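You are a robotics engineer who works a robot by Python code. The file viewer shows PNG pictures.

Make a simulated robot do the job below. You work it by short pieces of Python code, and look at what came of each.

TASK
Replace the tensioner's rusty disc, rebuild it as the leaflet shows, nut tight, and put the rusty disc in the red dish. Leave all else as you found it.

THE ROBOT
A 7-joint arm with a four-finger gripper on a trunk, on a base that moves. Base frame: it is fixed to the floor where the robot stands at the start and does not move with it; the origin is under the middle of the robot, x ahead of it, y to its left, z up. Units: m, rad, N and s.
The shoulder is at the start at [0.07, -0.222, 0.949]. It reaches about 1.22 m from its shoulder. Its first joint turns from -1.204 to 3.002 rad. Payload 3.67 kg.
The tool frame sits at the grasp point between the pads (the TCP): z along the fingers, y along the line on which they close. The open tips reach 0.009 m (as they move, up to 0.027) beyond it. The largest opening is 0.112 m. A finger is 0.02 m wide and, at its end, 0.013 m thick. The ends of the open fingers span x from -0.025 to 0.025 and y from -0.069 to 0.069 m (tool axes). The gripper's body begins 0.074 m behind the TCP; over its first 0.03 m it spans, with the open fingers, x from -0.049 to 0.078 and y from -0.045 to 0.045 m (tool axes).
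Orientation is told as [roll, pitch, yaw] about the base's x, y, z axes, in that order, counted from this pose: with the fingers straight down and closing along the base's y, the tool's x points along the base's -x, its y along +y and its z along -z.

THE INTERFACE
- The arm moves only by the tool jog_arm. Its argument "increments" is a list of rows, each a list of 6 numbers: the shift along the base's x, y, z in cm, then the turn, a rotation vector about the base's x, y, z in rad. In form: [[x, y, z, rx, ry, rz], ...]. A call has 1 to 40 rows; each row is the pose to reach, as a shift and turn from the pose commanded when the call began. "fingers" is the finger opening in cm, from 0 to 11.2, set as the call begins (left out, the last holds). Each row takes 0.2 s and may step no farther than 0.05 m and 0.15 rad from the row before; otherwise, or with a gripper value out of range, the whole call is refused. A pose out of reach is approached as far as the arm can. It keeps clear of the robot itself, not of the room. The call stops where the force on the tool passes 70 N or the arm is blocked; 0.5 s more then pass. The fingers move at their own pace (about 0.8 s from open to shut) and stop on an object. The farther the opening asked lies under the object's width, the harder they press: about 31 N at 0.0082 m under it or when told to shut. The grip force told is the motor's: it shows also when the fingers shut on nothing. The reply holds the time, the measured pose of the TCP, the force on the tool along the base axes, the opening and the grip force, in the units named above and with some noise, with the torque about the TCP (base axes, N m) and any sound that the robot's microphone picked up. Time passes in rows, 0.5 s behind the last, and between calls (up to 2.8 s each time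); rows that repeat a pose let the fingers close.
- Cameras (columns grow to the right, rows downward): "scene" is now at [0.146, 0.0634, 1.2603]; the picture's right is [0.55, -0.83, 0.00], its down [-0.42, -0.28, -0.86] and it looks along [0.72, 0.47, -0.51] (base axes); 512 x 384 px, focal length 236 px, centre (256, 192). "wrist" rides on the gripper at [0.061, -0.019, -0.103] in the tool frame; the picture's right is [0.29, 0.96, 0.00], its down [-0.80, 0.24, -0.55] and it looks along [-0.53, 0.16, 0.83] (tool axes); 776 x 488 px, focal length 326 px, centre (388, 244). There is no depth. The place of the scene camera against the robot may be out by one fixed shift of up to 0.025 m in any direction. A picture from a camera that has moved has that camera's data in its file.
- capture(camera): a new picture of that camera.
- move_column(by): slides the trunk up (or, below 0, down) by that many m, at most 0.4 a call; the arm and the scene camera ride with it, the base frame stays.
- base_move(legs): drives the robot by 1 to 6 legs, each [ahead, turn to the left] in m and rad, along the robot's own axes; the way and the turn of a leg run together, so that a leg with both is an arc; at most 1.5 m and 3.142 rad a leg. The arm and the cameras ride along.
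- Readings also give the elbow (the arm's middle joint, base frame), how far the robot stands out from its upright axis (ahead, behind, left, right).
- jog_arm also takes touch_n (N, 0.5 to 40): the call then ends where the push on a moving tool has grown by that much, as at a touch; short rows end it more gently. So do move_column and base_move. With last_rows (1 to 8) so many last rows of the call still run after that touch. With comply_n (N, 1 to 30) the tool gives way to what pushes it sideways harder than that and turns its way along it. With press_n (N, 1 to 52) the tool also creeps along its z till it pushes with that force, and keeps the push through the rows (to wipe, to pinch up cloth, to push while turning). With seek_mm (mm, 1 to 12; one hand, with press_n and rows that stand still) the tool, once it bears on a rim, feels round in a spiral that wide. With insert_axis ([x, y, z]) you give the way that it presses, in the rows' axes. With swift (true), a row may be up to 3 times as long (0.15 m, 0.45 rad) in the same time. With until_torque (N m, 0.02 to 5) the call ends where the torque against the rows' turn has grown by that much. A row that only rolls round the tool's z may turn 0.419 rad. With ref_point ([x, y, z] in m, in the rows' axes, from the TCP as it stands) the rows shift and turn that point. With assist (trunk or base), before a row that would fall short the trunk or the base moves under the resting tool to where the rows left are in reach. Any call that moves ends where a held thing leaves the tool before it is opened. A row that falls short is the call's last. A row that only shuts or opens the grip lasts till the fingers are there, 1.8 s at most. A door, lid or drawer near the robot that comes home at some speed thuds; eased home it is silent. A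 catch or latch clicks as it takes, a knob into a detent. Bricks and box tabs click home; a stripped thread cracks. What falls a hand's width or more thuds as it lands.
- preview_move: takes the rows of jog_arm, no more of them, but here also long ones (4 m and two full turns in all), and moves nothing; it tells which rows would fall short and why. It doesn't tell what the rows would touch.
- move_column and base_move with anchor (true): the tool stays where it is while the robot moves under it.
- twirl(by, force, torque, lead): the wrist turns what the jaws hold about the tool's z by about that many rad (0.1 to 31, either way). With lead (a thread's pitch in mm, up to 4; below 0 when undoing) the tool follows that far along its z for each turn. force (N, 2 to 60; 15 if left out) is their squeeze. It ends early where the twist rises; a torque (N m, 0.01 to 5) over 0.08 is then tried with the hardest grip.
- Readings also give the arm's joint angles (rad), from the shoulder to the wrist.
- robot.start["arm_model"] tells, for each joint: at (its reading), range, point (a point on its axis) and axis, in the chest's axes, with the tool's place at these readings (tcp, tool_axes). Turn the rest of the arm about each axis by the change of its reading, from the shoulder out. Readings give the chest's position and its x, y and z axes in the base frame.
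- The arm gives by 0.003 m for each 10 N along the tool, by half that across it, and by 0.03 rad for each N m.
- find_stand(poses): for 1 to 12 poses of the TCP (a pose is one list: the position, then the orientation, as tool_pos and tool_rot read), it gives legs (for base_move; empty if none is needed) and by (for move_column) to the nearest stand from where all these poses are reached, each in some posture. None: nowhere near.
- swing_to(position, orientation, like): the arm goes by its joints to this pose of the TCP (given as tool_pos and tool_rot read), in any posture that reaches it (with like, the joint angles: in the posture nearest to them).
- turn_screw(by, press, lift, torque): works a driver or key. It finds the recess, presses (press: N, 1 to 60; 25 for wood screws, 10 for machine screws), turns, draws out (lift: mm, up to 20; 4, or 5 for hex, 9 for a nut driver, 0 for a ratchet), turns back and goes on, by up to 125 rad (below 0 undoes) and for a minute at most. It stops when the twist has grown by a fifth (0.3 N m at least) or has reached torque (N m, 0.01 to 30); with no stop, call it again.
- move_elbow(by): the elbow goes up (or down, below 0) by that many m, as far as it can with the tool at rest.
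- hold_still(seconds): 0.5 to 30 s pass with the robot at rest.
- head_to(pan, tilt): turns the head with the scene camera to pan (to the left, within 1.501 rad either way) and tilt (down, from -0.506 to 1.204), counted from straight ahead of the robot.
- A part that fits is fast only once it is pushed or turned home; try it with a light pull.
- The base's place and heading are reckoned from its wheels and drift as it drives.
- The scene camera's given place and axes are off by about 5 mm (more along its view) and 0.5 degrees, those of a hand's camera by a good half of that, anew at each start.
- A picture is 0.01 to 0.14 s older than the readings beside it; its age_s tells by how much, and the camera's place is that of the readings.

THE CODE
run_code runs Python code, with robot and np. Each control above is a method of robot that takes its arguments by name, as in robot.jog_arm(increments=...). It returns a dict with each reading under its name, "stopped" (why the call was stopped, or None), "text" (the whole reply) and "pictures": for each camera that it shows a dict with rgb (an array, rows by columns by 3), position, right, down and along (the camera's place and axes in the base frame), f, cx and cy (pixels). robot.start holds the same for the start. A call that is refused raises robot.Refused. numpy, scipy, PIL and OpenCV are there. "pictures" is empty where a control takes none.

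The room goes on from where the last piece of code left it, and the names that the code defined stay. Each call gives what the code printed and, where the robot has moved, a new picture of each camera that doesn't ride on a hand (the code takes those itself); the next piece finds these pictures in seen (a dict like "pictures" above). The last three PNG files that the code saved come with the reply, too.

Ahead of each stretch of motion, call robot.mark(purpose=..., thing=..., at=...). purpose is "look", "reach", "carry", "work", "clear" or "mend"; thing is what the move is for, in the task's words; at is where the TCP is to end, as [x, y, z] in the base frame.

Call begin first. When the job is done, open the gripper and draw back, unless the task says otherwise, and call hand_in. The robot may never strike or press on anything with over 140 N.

Request:
begin()

```text
The code runs in /workdir/runs/start0.
t: 0.0
tool_pos: [0.3061, 0.4424, 1.0636]
tool_rot: [0.001, 0.002, -0.001]
contact_force: [0.6, 0.3, 0.8]
wrist_torque: [0.01, 0.01, -0.03]
grip_width: 0.112
gripper_force: 0.0
joint angles: [2.086, -0.375, 1.922, 1.503, 2.042, 1.731, -1.138]
elbow: [0.4757, -0.0024, 1.1909]
trunk travel left (down, up): [-0.397, 0.443]
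robot x, y, heading: [0.003, -0.0001, 0.003]
stands out: [0.567, 0.28, 0.521, 0.308]
chest position: [-0.0, -0.0, 0.9491]
chest axes: [[1.0, 0.0, -0.0001], [0.0, 1.0, -0.0001], [0.0001, 0.0001, 1.0]]
head pan, tilt: [0.583, 0.532]
at 0 s; pictures: scene
```

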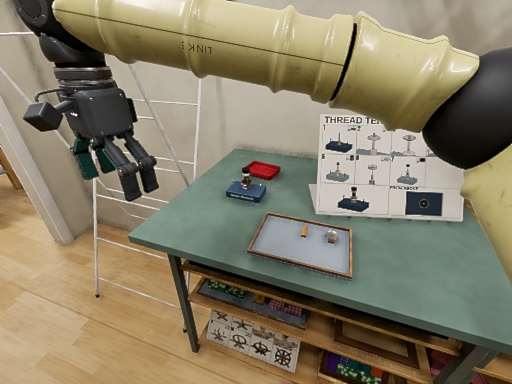

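```python
from PIL import Image
import json
print(robot.start.keys())
print(robot.start['arm_model'])
s=robot.capture(camera='scene'); w=robot.capture(camera='wrist')
print(s['text'])
def save(p,name,scale=1,box=None):
    im=Image.fromarray(p['rgb'])
    if box: im=im.crop(box)
    if scale!=1: im=im.resize((int(im.width*scale),int(im.height*scale)),Image.LANCZOS)
    im.save(name)
S0=s['pictures']['scene'];W0=w['pictures']['wrist']
for p in (S0,W0): print({k:v for k,v in p.items() if k!='rgb'})
save(S0,'s.png',4,(200,100,480,300)); save(W0,'w.png',1.5)
```

```text
dict_keys(['stopped', 'text', 't', 'tool_pos', 'tool_rot', 'contact_force', 'wrist_torque', 'grip_width', 'gripper_force', 'joint angles', 'elbow', 'trunk travel left (down, up)', 'robot x, y, heading', 'stands out', 'chest position', 'chest axes', 'head pan, tilt', 'pictures', 'arm_model'])
{'at': [2.08654, -0.37559, 1.92196, 1.50273, 2.04238, 1.73137, -1.13778], 'range': [[-1.15192, 2.96706], [-0.40143, 2.56563], [-2.56563, 2.56563], [0.03491, 2.51327], [-2.86234, 2.86234], [-2.00713, 2.00713], [-3.00197, 3.00197]], 'point': [[0.0699, -0.1362, 0.0001], [0.0699, -0.2216, 0.0001], [0.1961, -0.1643, 0.0717], [0.4735, 0.0011, 0.2434], [0.4407, 0.15, 0.2845], [0.3059, 0.4426, 0.3368], [0.3059, 0.4426, 0.2818]], 'axis': [[0.0, -1.0, -0.0001], [0.4933, 0.0001, -0.8699], [0.8093, 0.3667, 0.4589], [-0.3534, -0.3201, 0.879], [-0.4132, 0.8964, 0.1603], [-0.9082, -0.4185, -0.0007], [0.0005, 0.0007, -1.0]], 'slides': [False, False, False, False, False, False, False], 'tcp': [0.306, 0.4427, 0.1153], 'tool_axes': [[-1.0, 0.0013, -0.0005], [0.0012, 1.0, 0.0007], [0.0005, 0.0007, -1.0]]}
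taken
{'position': array([0.146 , 0.0634, 1.2603]), 'right': array([ 0.5511, -0.8345,  0.    ]), 'down': array([-0.4231, -0.2794, -0.8619]), 'along': array([ 0.7192,  0.475 , -0.507 ]), 'f': 236.2, 'cx': 256.0, 'cy': 192.0, 'age_s': 0.073}
{'position': array([0.2449, 0.4247, 1.1676]), 'right': array([-2.866e-01,  9.581e-01,  3.000e-04]), 'down': array([0.7979, 0.2385, 0.5536]), 'along': array([ 0.5303,  0.1589, -0.8328]), 'f': 325.8, 'cx': 388.0, 'cy': 244.0, 'age_s': 0.081}
at 0 s; pictures: s.png, w.png
```

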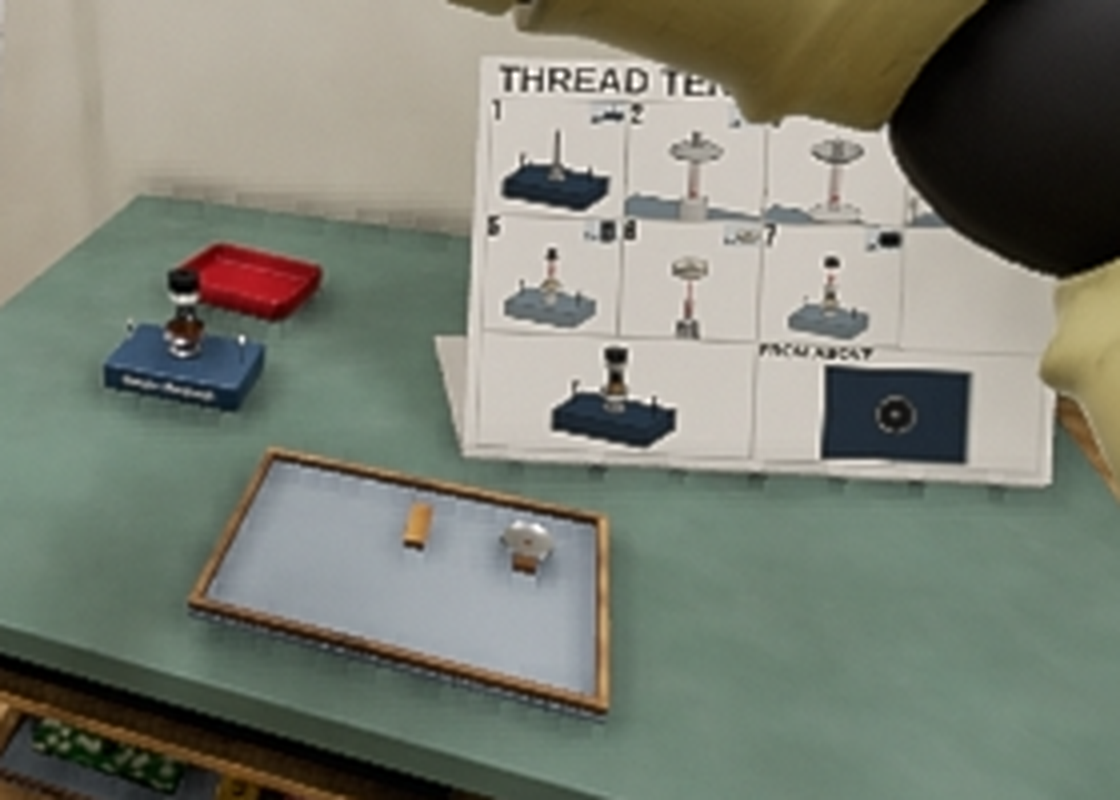

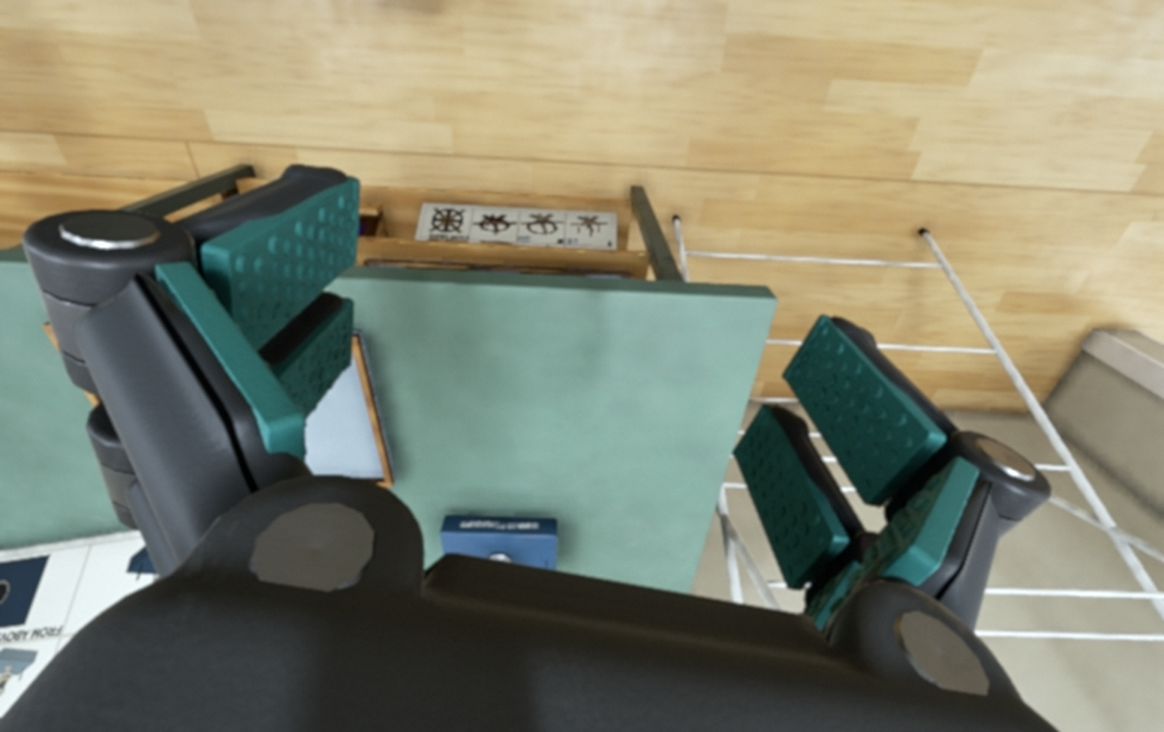

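```python
def ray(p,u,v):
    d=p['along']+p['right']*(u-p['cx'])/p['f']+p['down']*(v-p['cy'])/p['f']
    return np.array(p['position']),d/np.linalg.norm(d)
def onz(p,u,v,z):
    o,d=ray(p,u,v); return o+d*(z-o[2])/d[2]
def tri(obs):
    A=np.zeros((3,3));b=np.zeros(3);rs=[]
    for p,u,v in obs:
        o,d=ray(p,u,v);M=np.eye(3)-np.outer(d,d);A+=M;b+=M@o;rs.append((o,M))
    x=np.linalg.solve(A,b)
    return x,[round(float(np.linalg.norm(M@(x-o))),4) for o,M in rs]
def proj(p,X):
    d=np.array(X)-p['position'];z=d@p['along']
    return np.array([p['cx']+p['f']*(d@p['right'])/z,p['cy']+p['f']*(d@p['down'])/z]).T
np.set_printoptions(precision=4,suppress=True)
print('corner',tri([(S0,129,235),(W0,776/1.5,298/1.5)]))
print('tray near left',tri([(S0,200+190/4,100+602/4),(W0,357/1.5,334/1.5)]))
print('tray far left',tri([(S0,200+271/4,100+450/4),(W0,392/1.5,486/1.5)]))
print('base left',tri([(S0,200+105/4,100+366/4),(W0,557/1.5,536/1.5)]))
print('base right',tri([(S0,200+238/4,100+386/4),(W0,442/1.5,533/1.5)]))
save(S0,'s.png',8,(300,100,480,230)); save(S0,'s2.png',12,(215,155,295,210)); save(S0,'s3.png',10,(240,205,360,285))
```

```text
corner (array([0.3545, 0.5995, 0.8524]), [0.0037, 0.0037])
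tray near left (array([0.4791, 0.3123, 0.8459]), [0.0069, 0.0069])
tray far left (array([0.6421, 0.3519, 0.8454]), [0.0064, 0.0064])
base left (array([0.6529, 0.5194, 0.8584]), [0.0066, 0.0066])
base right (array([0.6832, 0.408 , 0.8591]), [0.0083, 0.0083])
at 0 s; pictures: s.png, s2.png, s3.png
```

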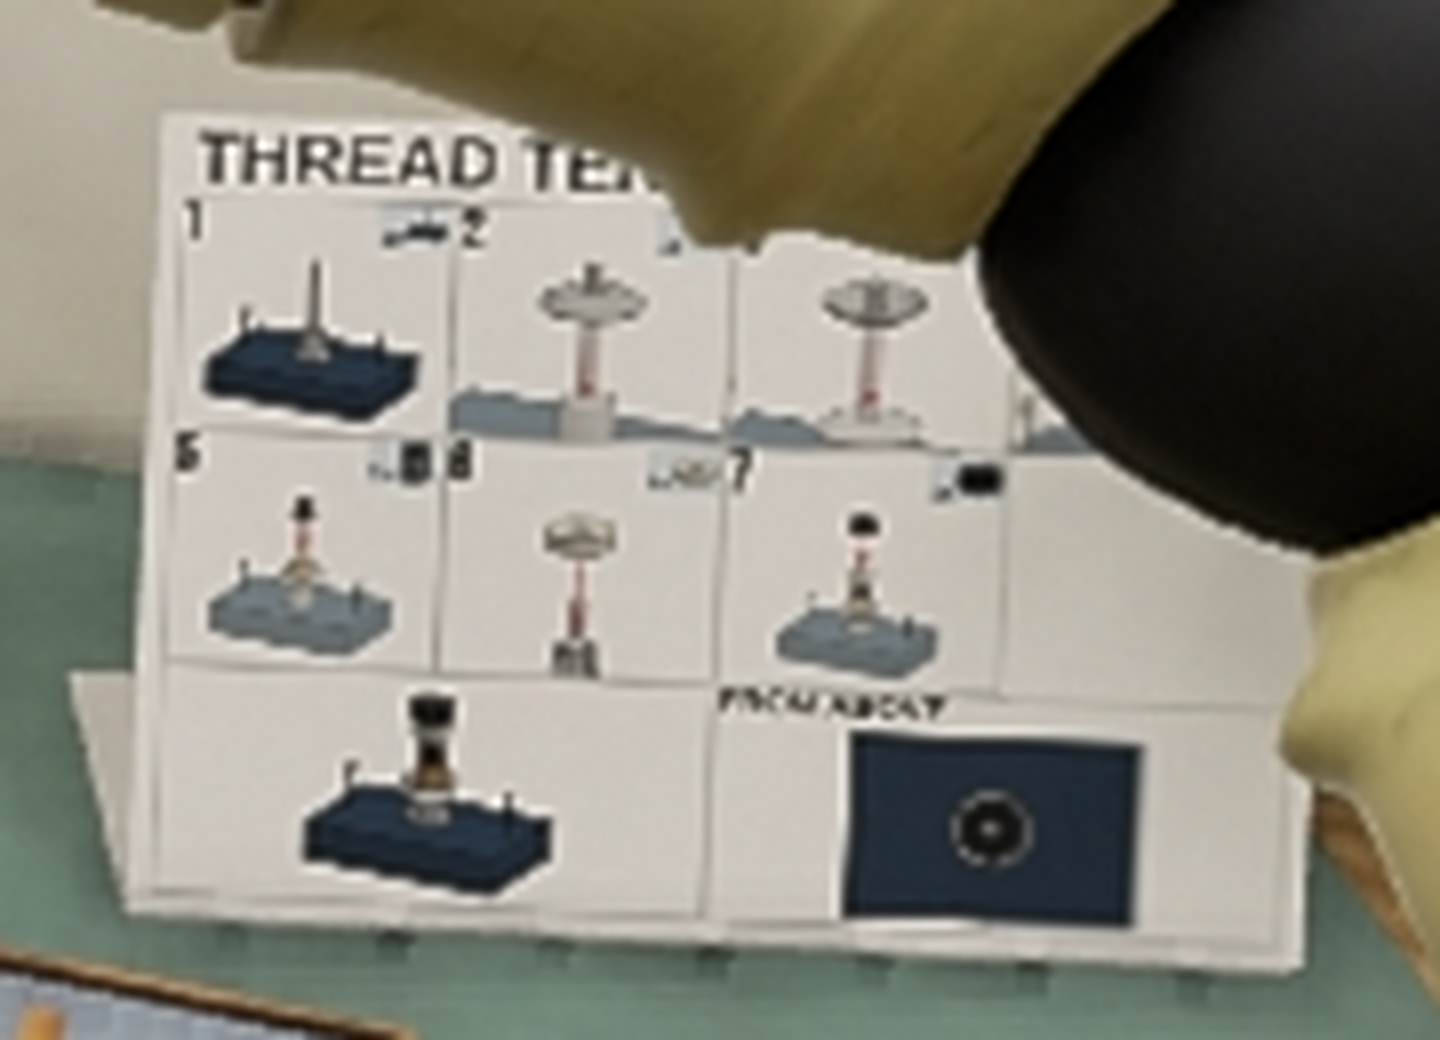

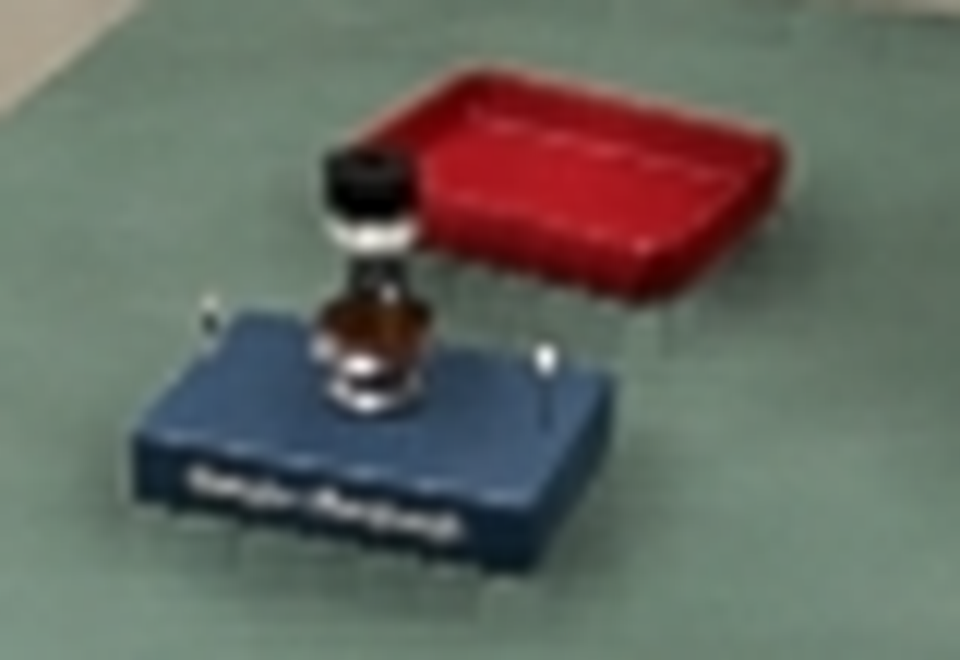

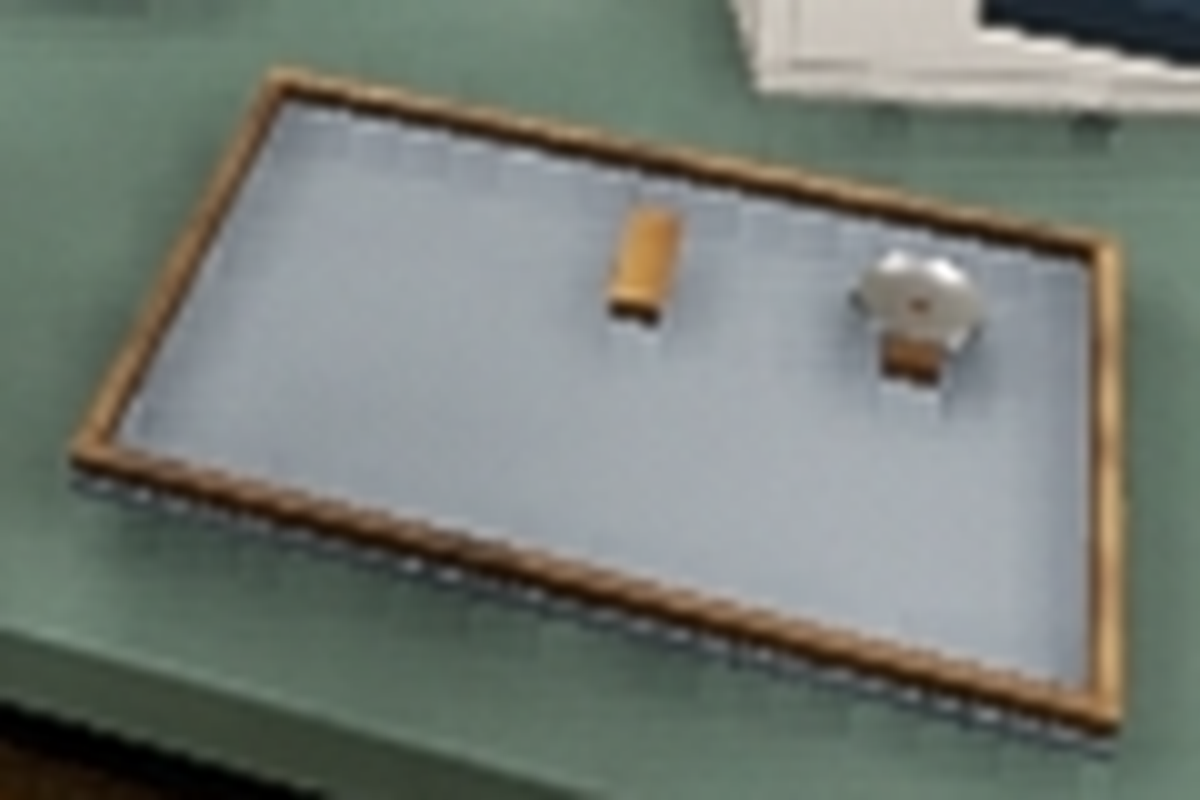

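```python
for zt in (0.82,0.835):
    print('z',zt)
    for n,(u,v),dz in [('leaf BL',(316,214),0),('leaf BR',(462.5,221.5),0),('leaf back L',(309,184.5),0),('base nl',(215+135/12,155+495/12),0),('base nr',(215+530/12,155+570/12),0),('post',(215+372/12,155+395/12),0.025),('dish',(215+575/12,155+185/12),0.01),('new',(240+91.8,205+30),0.015),('blk',(240+64.5,205+25.5),0.012),('trayNL',(247.5,250.5),0.01),('trayFL',(267.5,212),0.01),('trayFR',(352,229),0.01),('trayNR',(352,277),0.01),('corner',(129,235),0),('edge',(512,340),0),('far corner',(235,149),0)]:
        print(n,onz(S0,u,v,zt+dz))
```

```text
z 0.82
leaf BL [0.7606 0.2411 0.82  ]
leaf BR [ 0.9685 -0.144   0.82  ]
leaf back L [0.9321 0.3357 0.82  ]
base nl [0.6871 0.548  0.82  ]
base nr [0.7175 0.4279 0.82  ]
post [0.7394 0.4982 0.845 ]
dish [0.9237 0.5418 0.83  ]
new [0.6707 0.1635 0.835 ]
blk [0.651  0.2341 0.832 ]
trayNL [0.5011 0.3237 0.83  ]
trayFL [0.6729 0.3681 0.83  ]
trayFR [0.7337 0.1251 0.83  ]
trayNR [0.5625 0.082  0.83  ]
corner [0.3754 0.6423 0.82  ]
edge [ 0.5881 -0.1908  0.82  ]
far corner [1.0858 0.8181 0.82  ]
z 0.835
leaf BL [0.7397 0.235  0.835 ]
leaf BR [ 0.9405 -0.1369  0.835 ]
leaf back L [0.9053 0.3264 0.835 ]
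base nl [0.6687 0.5315 0.835 ]
base nr [0.698  0.4154 0.835 ]
post [0.718  0.4825 0.86  ]
dish [0.8966 0.5251 0.845 ]
new [0.6522 0.16   0.85  ]
blk [0.6333 0.2282 0.847 ]
trayNL [0.4887 0.3146 0.845 ]
trayFL [0.6545 0.3575 0.845 ]
trayFR [0.7132 0.123  0.845 ]
trayNR [0.548  0.0813 0.845 ]
corner [0.3676 0.6225 0.835 ]
edge [ 0.5731 -0.1821  0.835 ]
far corner [1.0538 0.7924 0.835 ]
at 0 s; pictures: none, as the robot has not moved
```

```python
from scipy.spatial.transform import Rotation as Rot
BL=onz(S0,316,214,0.835);BR=onz(S0,462.5,221.5,0.835)
e=(BR-BL)/np.linalg.norm(BR-BL)
o,d=ray(S0,320.3,114.3); t=((BL-o)@e)/(d@e); TL=o+t*d
print(TL,np.linalg.norm(TL-BL),np.linalg.norm(BR-BL))
for t in np.arange(0.6,0.9,0.03): print(round(t,2),o+t*d,np.linalg.norm(o+t*d-BL))
print('rack',onz(S0,97,296,0),onz(S0,185,331,0))
R0=np.array([[-1,0,0],[0,1,0],[0,0,-1.]])
def Rt(rpy): return Rot.from_euler('xyz',rpy).as_matrix()@R0
def rpy_of(R): return Rot.from_matrix(R@R0.T).as_euler('xyz')
poses=[[0.71,0.47,0.88,0,0,0.25],[0.71,0.47,1.0,0,0,0.25],[0.89,0.52,0.85,0,0,0.25],[0.89,0.52,0.98,0,0,0.25],[0.65,0.16,0.85,0,0,0.25],[0.54,0.25,0.85,0,0,0.25]]
print(robot.find_stand(poses=poses))
```

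```text
[0.8795 0.3105 1.0977] 0.3070742004402952 0.42265865960624577
0.6 [0.7025 0.2509 1.137 ] 0.30468151248568504
0.63 [0.7303 0.2602 1.1308] 0.2970402480825928
0.66 [0.7581 0.2696 1.1247] 0.29229265114157743
0.69 [0.7859 0.279  1.1185] 0.29058058923778013
0.72 [0.8138 0.2884 1.1123] 0.29195746911524456
0.75 [0.8416 0.2977 1.1062] 0.2963802434417359
0.78 [0.8694 0.3071 1.1   ] 0.30371587649147724
0.81 [0.8972 0.3165 1.0938] 0.3137601290211838
0.84 [0.925  0.3259 1.0877] 0.32626293613249047
0.87 [0.9529 0.3352 1.0815] 0.3409539388600712
0.9 [0.9807 0.3446 1.0753] 0.3575635235235843
rack [0.3762 1.3624 0.    ] [0.5245 0.761  0.    ]
{'stopped': None, 'text': 'legs: [[0.0, 1.107], [0.3354, 0.0], [0.0, -1.107]]\nby: 0.0', 'legs': [[0.0, 1.107], [0.3354, 0.0], [0.0, -1.107]], 'by': 0.0, 'pictures': {}}
at 0 s; pictures: scene
```

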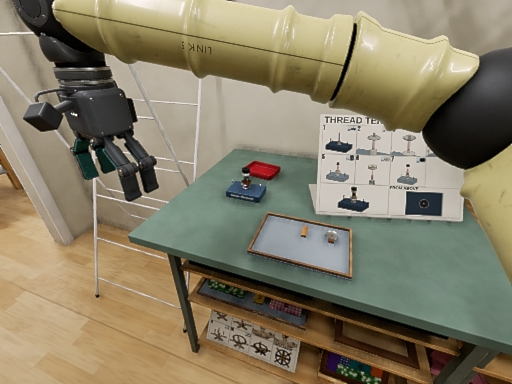

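```python
print(s.keys())
from scipy.spatial.transform import Slerp
last=robot.start
Rs=Rt(last['tool_rot']);Ps=np.array(last['tool_pos'])
CAM_R=Rs.T@np.stack([W0['right'],W0['down'],W0['along']],1); CAM_P=Rs.T@(W0['position']-Ps)
print(CAM_R,CAM_P)
cmdP=Ps.copy();cmdR=Rt([0,0,0])
def path_rows(way,P0,R0_,v=0.2,w=0.6,blend=0.03,nmin=2):
    # way: list of (P,R); rounded corners, eased timing
    pts=[np.array(P0,float)]+[np.array(p,float) for p,_ in way]
    Rr=[R0_]
    for _,r in way: Rr.append(Rr[-1] if r is None else r)
    T=[0]
    for i in range(1,len(pts)):
        a=Rot.from_matrix(Rr[i]@Rr[i-1].T).magnitude()
        T.append(T[-1]+max(np.linalg.norm(pts[i]-pts[i-1])/v,a/w,1e-4))
    T=np.array(T);pts=np.array(pts);sl=Slerp(T,Rot.from_matrix(np.array(Rr)))
    lin=lambda t:np.array([np.interp(t,T,pts[:,k]) for k in range(3)])
    def pos(t):
        for i in range(1,len(T)-1):
            b=min(blend/v,(T[i]-T[i-1])/2,(T[i+1]-T[i])/2)
            if b>0 and abs(t-T[i])<b:
                q=(t-T[i]+b)/(2*b)
                return (1-q)**2*lin(T[i]-b)+2*q*(1-q)*pts[i]+q*q*lin(T[i]+b)
        return lin(t)
    n=max(nmin,int(np.ceil(T[-1]/0.2))+2)
    wts=np.minimum(1,np.minimum(np.arange(1,n+1),np.arange(n,0,-1))/3.)
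    ts=np.cumsum(wts)/wts.sum()*T[-1]
    rows=[]
    for t in ts:
        t=min(t,T[-1])
        rows.append([float(x) for x in np.r_[(pos(t)-P0)*100,Rot.from_matrix(sl(t).as_matrix()@R0_.T).as_rotvec()]])
    return rows,pts[-1],Rr[-1]
def show(r):
    print({k:r.get(k) for k in ('t','stopped','tool_pos','tool_rot','contact_force','wrist_torque','grip_width','gripper_force')})
def go(way,v=0.2,w=0.6,blend=0.03,preview=False,nmin=2,full=False,**kw):
    global cmdP,cmdR,last
    rows,P,R=path_rows(way,cmdP,cmdR,v,w,blend,nmin)
    if preview:
        print(len(rows),robot.preview_move(increments=rows)['text']);return
    r=robot.jog_arm(increments=rows,**kw);last=r
    if r['stopped']: cmdP=np.array(r['tool_pos']);cmdR=R if Rot.from_matrix(R@Rt(r['tool_rot']).T).magnitude()<0.02 else Rt(r['tool_rot'])
    else: cmdP=P.copy();cmdR=R
    if full: print(r['text'])
    else:
        show(r)
        ex=[l for l in r['text'].split('\n') if not any(l.startswith(k) for k in robot.start.keys() if k!='t') and not l.startswith('t:')]
        if ex: print(ex)
    return r
PICS={}
def wpic(name,n=4):
    ps=[robot.capture(camera='wrist')['pictures']['wrist'] for _ in range(n)]
    p=dict(ps[-1]);p['rgb']=np.mean([q['rgb'] for q in ps],0).round().astype(np.uint8)
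    for k in ('position','right','down','along'): p[k]=np.mean([q[k] for q in ps],0)
    PICS[name]=p;return p
C=BL+0.5*(BR-BL)+0.62*(TL-BL); up=(TL-BL)/np.linalg.norm(TL-BL); nrm=np.cross(e,up)
print(C,nrm)
cam=C+0.31*nrm+0.05*up
a=(C-cam)/np.linalg.norm(C-cam)
dc=np.array([(500-388)/326,(115-244)/326,1]);dc/=np.linalg.norm(dc)
Rc=Rot.align_vectors([a,-e],[dc,[1,0,0]],weights=[100,1])[0].as_matrix()
RL=Rc@CAM_R.T; RL=Rot.from_matrix(RL).as_matrix(); PL=cam-RL@CAM_P
print(cam,PL,rpy_of(RL))
pp=dict(position=cam,right=Rc[:,0],down=Rc[:,1],along=Rc[:,2],f=326,cx=388,cy=244)
for h in (0.3,0.6,0.9): print([proj(pp,BL+x*(BR-BL)+h*(TL-BL)).round() for x in (0.03,0.26,0.5,0.74,0.97)])
go([(PL,RL)],preview=True)
```

```text
dict_keys(['stopped', 'text', 'taken', 'pictures'])
[[ 0.2876 -0.7966 -0.5318]
 [ 0.9578  0.2399  0.1586]
 [ 0.0012 -0.555   0.8319]] [ 0.0614 -0.0177 -0.1039]
[0.9268 0.0959 0.9979] [-0.7529 -0.4065  0.5176]
[ 0.7161 -0.0178  1.2011] [0.8295 0.0033 1.1613] [-0.0117 -0.7018  0.0411]
[array([857., -54.]), array([668., -34.]), array([514., -18.]), array([391.,  -4.]), array([294.,   6.])]
[array([807., 105.]), array([639., 106.]), array([500., 107.]), array([386., 108.]), array([295., 109.])]
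[array([765., 238.]), array([615., 226.]), array([487., 215.]), array([382., 206.]), array([297., 199.])]
20 every row is in reach
at 0 s; pictures: scene
```

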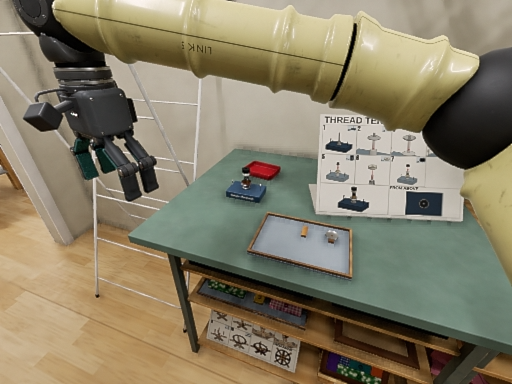

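```python
cam=C+0.285*nrm+0.03*up
a=(C-cam)/np.linalg.norm(C-cam)
dc=np.array([(475-388)/326,(125-244)/326,1]);dc/=np.linalg.norm(dc)
Rc=Rot.align_vectors([a,-e],[dc,[1,0,0]],weights=[100,1])[0].as_matrix()
RL=Rot.from_matrix(Rc@CAM_R.T).as_matrix(); PL=cam-RL@CAM_P
print(PL,rpy_of(RL))
robot.mark(purpose='look',thing='leaflet',at=PL.tolist())
r=go([(PL,RL)],full=True)
p=wpic('leaf')
Image.fromarray(p['rgb']).rotate(180).resize((1552,976),Image.LANCZOS).save('w.png')
```

```text
[0.8382 0.0156 1.133 ] [ 0.0584 -0.7083  0.0403]
t: 4.7
tool_pos: [0.8385, 0.0153, 1.1374]
tool_rot: [0.062, -0.709, 0.033]
contact_force: [0.2, 0.1, 0.4]
wrist_torque: [-0.03, -0.04, -0.04]
grip_width: 0.112
gripper_force: 0.1
joint angles: [2.063, 0.464, 1.604, 1.593, 1.414, 1.435, -2.04]
elbow: [0.4947, -0.4212, 1.1779]
joints allow a turn about the tool's z of: [5.236, -0.873]
trunk travel left (down, up): [-0.397, 0.443]
robot x, y, heading: [0.003, -0.0001, 0.003]
stands out: [0.87, 0.28, 0.3, 0.501]
chest position: [-0.0001, -0.0002, 0.9495]
chest axes: [[1.0, -0.0001, 0.0], [0.0001, 1.0, 0.0001], [0.0, -0.0001, 1.0]]
head pan, tilt: [0.583, 0.532]
at 5 s; pictures: scene, w.png
```

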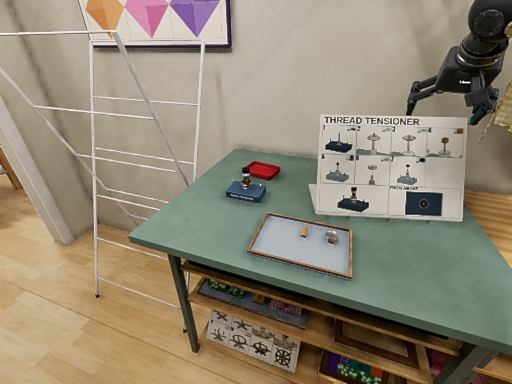

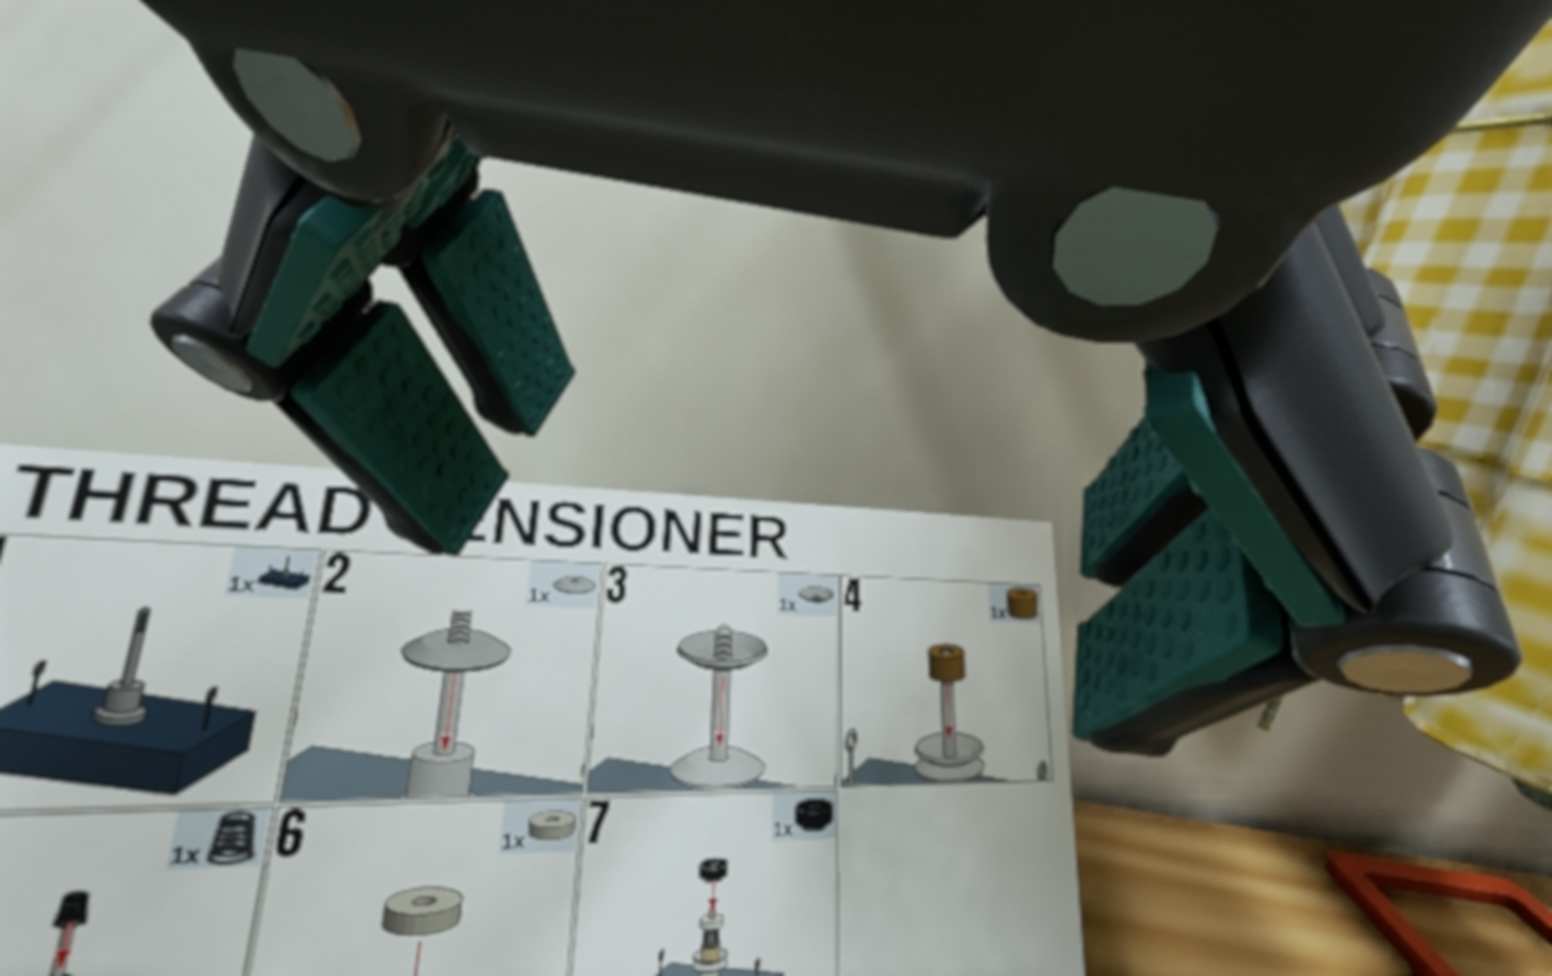

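```python
p=wpic('leaf',10)
im=Image.fromarray(p['rgb']).rotate(180)
im.crop((150,270,540,410)).resize((1560,560),Image.BICUBIC).save('a.png')
im.crop((0,390,430,488)).resize((1720,392),Image.BICUBIC).save('b.png')
def spic(name,n=6):
    ps=[robot.capture(camera='scene')['pictures']['scene'] for _ in range(n)]
    p=dict(ps[-1]);p['rgb']=np.mean([q['rgb'] for q in ps],0).round().astype(np.uint8);PICS[name]=p;return p
S1=spic('s1');save(S1,'c.png',8,(310,110,470,225))
print(p['position'],cam, p['along'],Rc[:,2])
```

```text
[ 0.7293 -0.0145  1.1734] [ 0.7259 -0.0126  1.1711] [ 0.9293  0.244  -0.2773] [ 0.929   0.2445 -0.2778]
at 5 s; pictures: a.png, b.png, c.png
```

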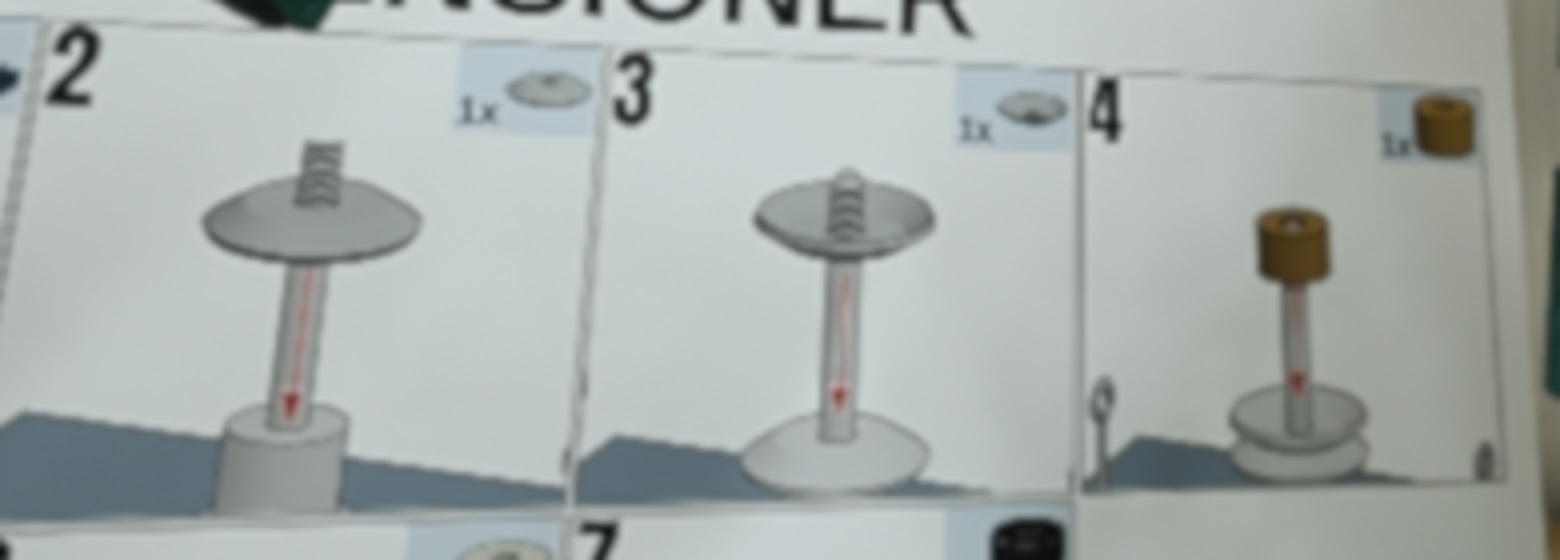

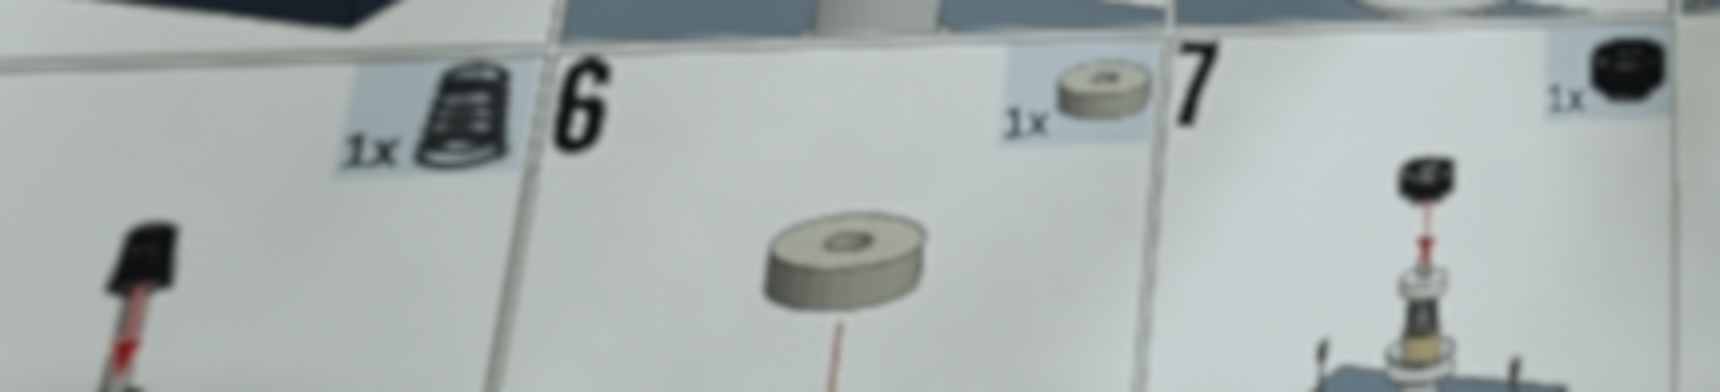

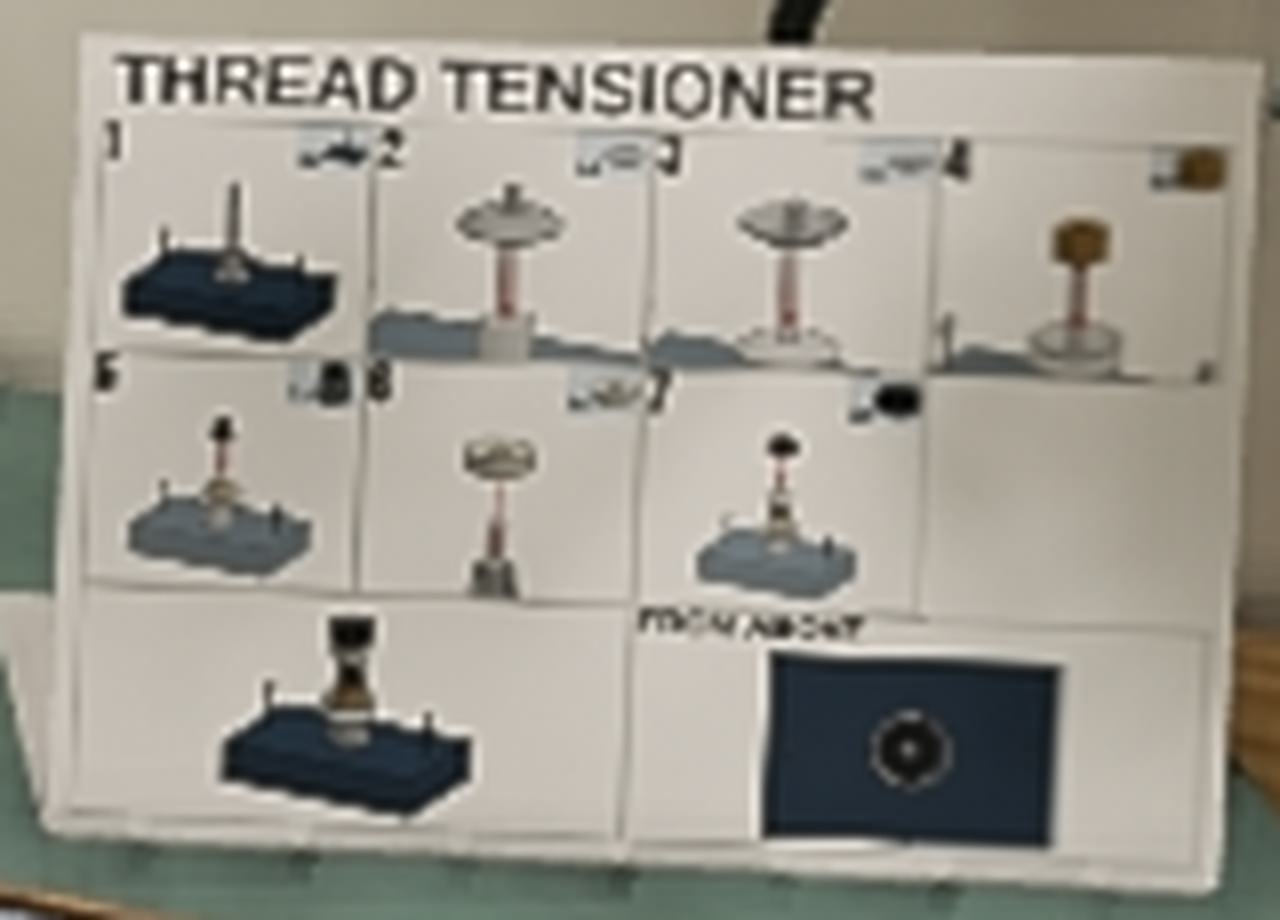

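```python
TR,err=tri([(S1,310+1260/8,110+62/8),(p,776-1054/2,488-522/2)]);print(TR,err)
T1,err=tri([(S1,310+118/8,110+58/8),(p,776-18/2,488-467/2)]);print(T1,err,np.hypot(*T1[:2]))
if np.hypot(*T1[:2])>0.9:
    robot.mark(purpose='reach',thing="tensioner's nut",at=[0.71,0.52,1.137])
    r=robot.base_move(legs=[[0.0,0.42],[0.07,0.2]]) if False else None
```

```text
[ 0.9066 -0.0423  1.1277] [0.0013, 0.0013]
[0.864 0.289 1.088] [0.0069, 0.0069] 0.9110165353382826
at 5 s; pictures: none, as the robot has not moved
```

```python
robot.mark(purpose='reach',thing="tensioner's nut",at=[0.74,0.52,1.137])
r=robot.base_move(legs=[[0.0,0.44],[0.06,0.16]]);last=r
print(r['text'])
p=wpic('t0');save(p,'w.png',2)
S2=spic('s2');print(S2['position'],S2['along'])
```

```text
t: 7.6
tool_pos: [0.7403, 0.5132, 1.1347]
tool_rot: [0.063, -0.709, 0.631]
contact_force: [0.3, 0.0, -0.9]
wrist_torque: [0.02, 0.03, 0.02]
grip_width: 0.112
gripper_force: 0.0
joint angles: [2.063, 0.464, 1.602, 1.593, 1.414, 1.433, -2.04]
elbow: [0.6986, -0.0422, 1.1779]
trunk travel left (down, up): [-0.397, 0.443]
robot x, y, heading: [0.0533, 0.0284, 0.594]
stands out: [0.87, 0.28, 0.3, 0.502]
chest position: [0.0538, 0.0299, 0.9496]
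chest axes: [[0.8278, 0.561, -0.0003], [-0.561, 0.8278, 0.0003], [0.0005, -0.0001, 1.0]]
head pan, tilt: [0.583, 0.532]
[0.1391 0.1642 1.2606] [ 0.3287  0.7968 -0.507 ]
at 8 s; pictures: scene, w.png
```

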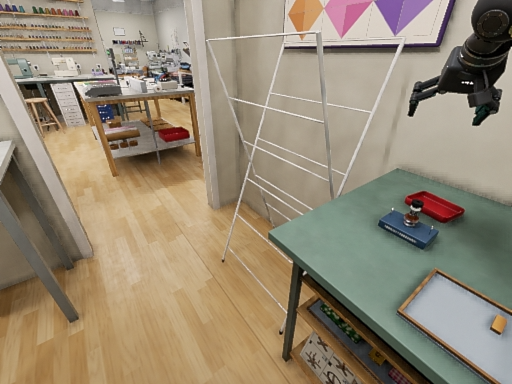

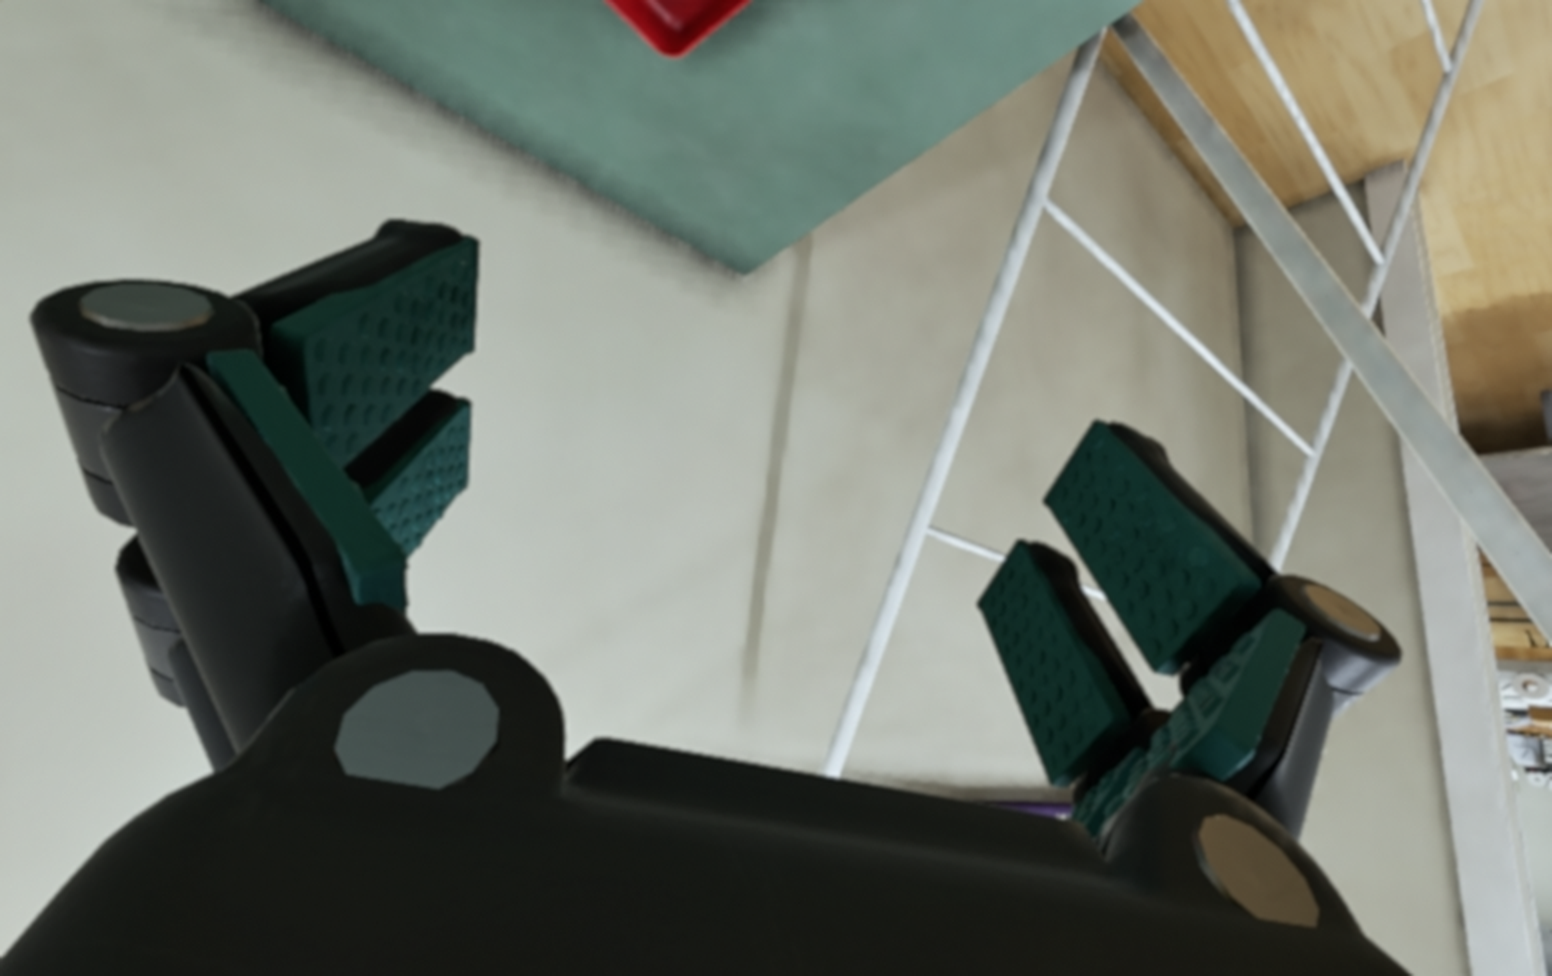

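```python
robot.mark(purpose='look',thing='tensioner and tray',at=list(last['tool_pos']))
r=robot.head_to(pan=-0.22,tilt=0.6);last=r;show(r)
S3=spic('s3');print(S3['position'],S3['along'])
uv=proj(S3,[0.718,0.4825,0.88]);print(uv)
u0,v0=int(uv[0])-45,int(uv[1])-35;print(u0,v0)
save(S3,'a.png',12,(u0,v0,u0+100,v0+70))
uv=proj(S3,[0.62,0.22,0.845]);u1,v1=int(uv[0])-75,int(uv[1])-45;print(u1,v1)
save(S3,'b.png',9,(u1,v1,u1+150,v1+100))
```

```text
{'t': 9.1, 'stopped': None, 'tool_pos': [0.74, 0.5129, 1.1349], 'tool_rot': [0.063, -0.709, 0.631], 'contact_force': [-0.1, -0.3, 0.4], 'wrist_torque': [0.0, -0.02, 0.0], 'grip_width': 0.112, 'gripper_force': 0.0}
[0.1992 0.0987 1.2529] [ 0.7682  0.3016 -0.5647]
[201.3712 177.6196]
156 142
197 183
at 9 s; pictures: scene, a.png, b.png
```

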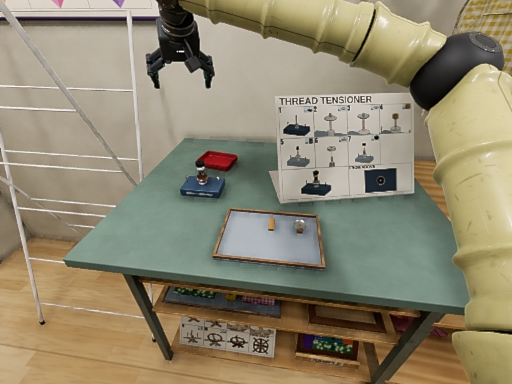

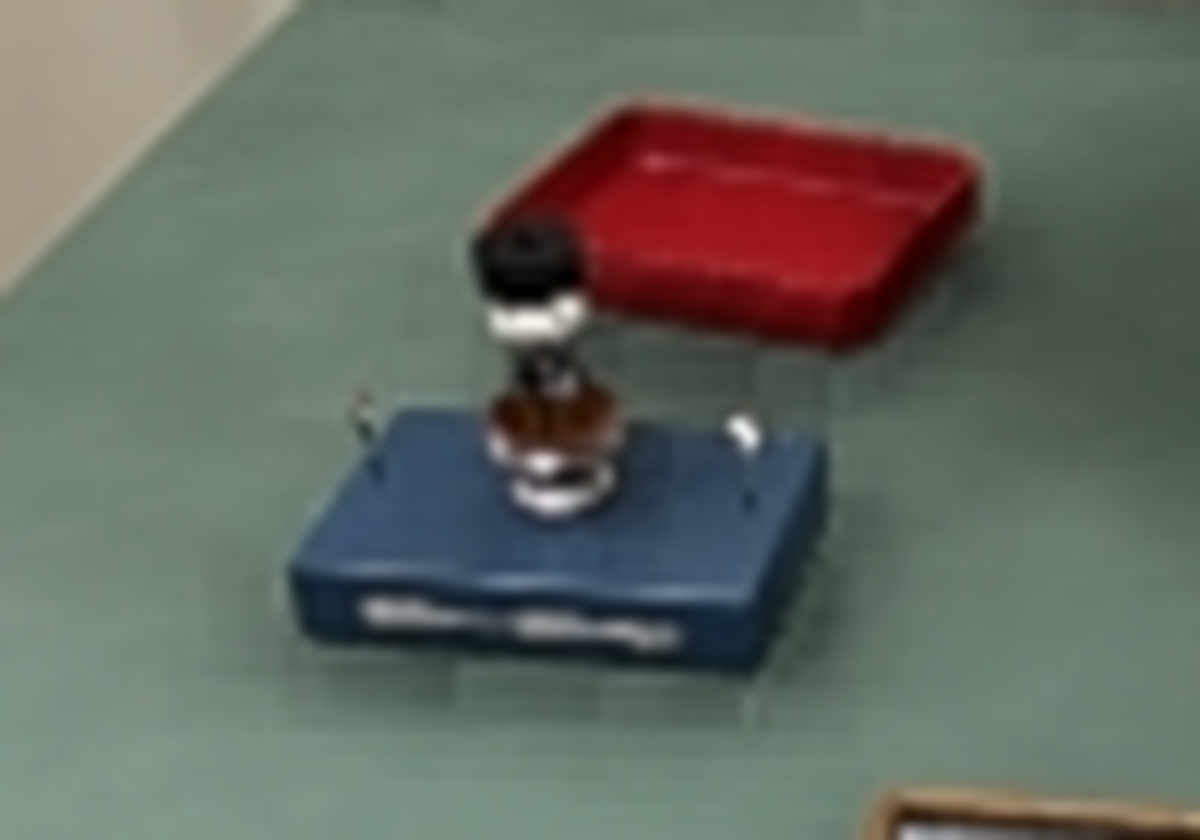

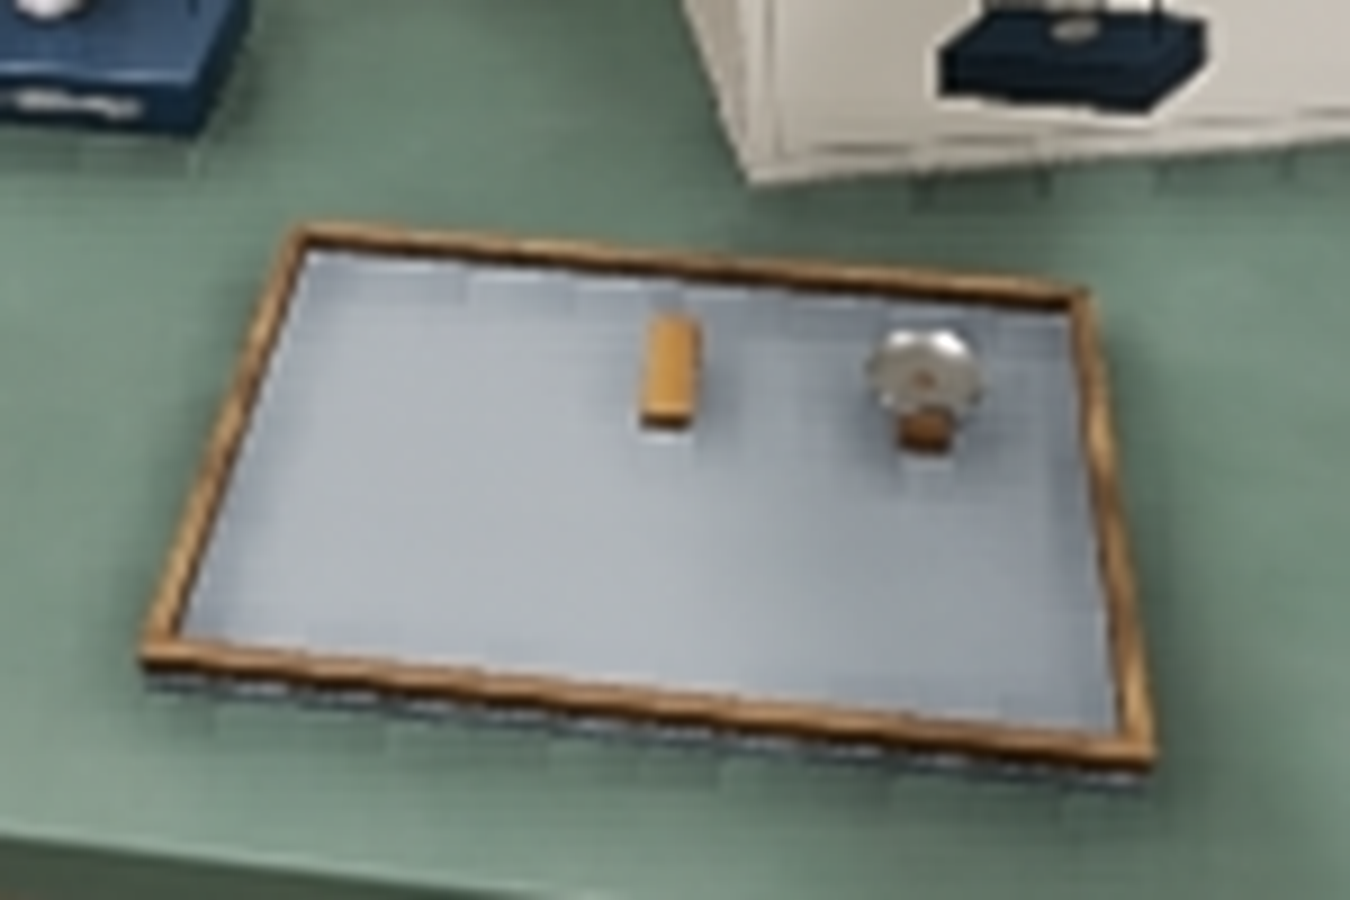

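```python
pb=onz(S3,156+560/12,142+492/12,0.86);print(pb)
o,d=ray(S3,156+530/12,142+243/12);t=np.linalg.norm((pb-o)[:2])/np.linalg.norm(d[:2]);print(o+t*d)
a_=onz(S3,156+290/12,142+570/12,0.86);b_=onz(S3,156+750/12,142+600/12,0.86);print(a_,b_,np.arctan2(b_[0]-a_[0],a_[1]-b_[1]))
cmdP=np.array(last['tool_pos']);cmdR=Rt(last['tool_rot'])
YAW=0.26
P1=np.array([0.678,0.468,1.0])
robot.mark(purpose='reach',thing="tensioner's nut",at=[0.72,0.48,0.945])
r=go([(P1,Rt([0,-0.35,YAW]))],fingers=6.5)
p=wpic('t1');save(p,'w.png',2)
```

```text
[0.7193 0.4816 0.86  ]
[0.7203 0.4802 0.932 ]
[0.6632 0.5247 0.86  ] [0.6934 0.4114 0.86  ] 0.2602448876194294
{'t': 11.0, 'stopped': None, 'tool_pos': [0.6775, 0.4684, 0.9987], 'tool_rot': [0.0, -0.353, 0.261], 'contact_force': [0.2, 0.0, -0.3], 'wrist_torque': [0.0, 0.04, 0.0], 'grip_width': 0.0643, 'gripper_force': 0.0}
["joints allow a turn about the tool's z of: [4.538, -1.396]"]
at 11 s; pictures: scene, w.png
```

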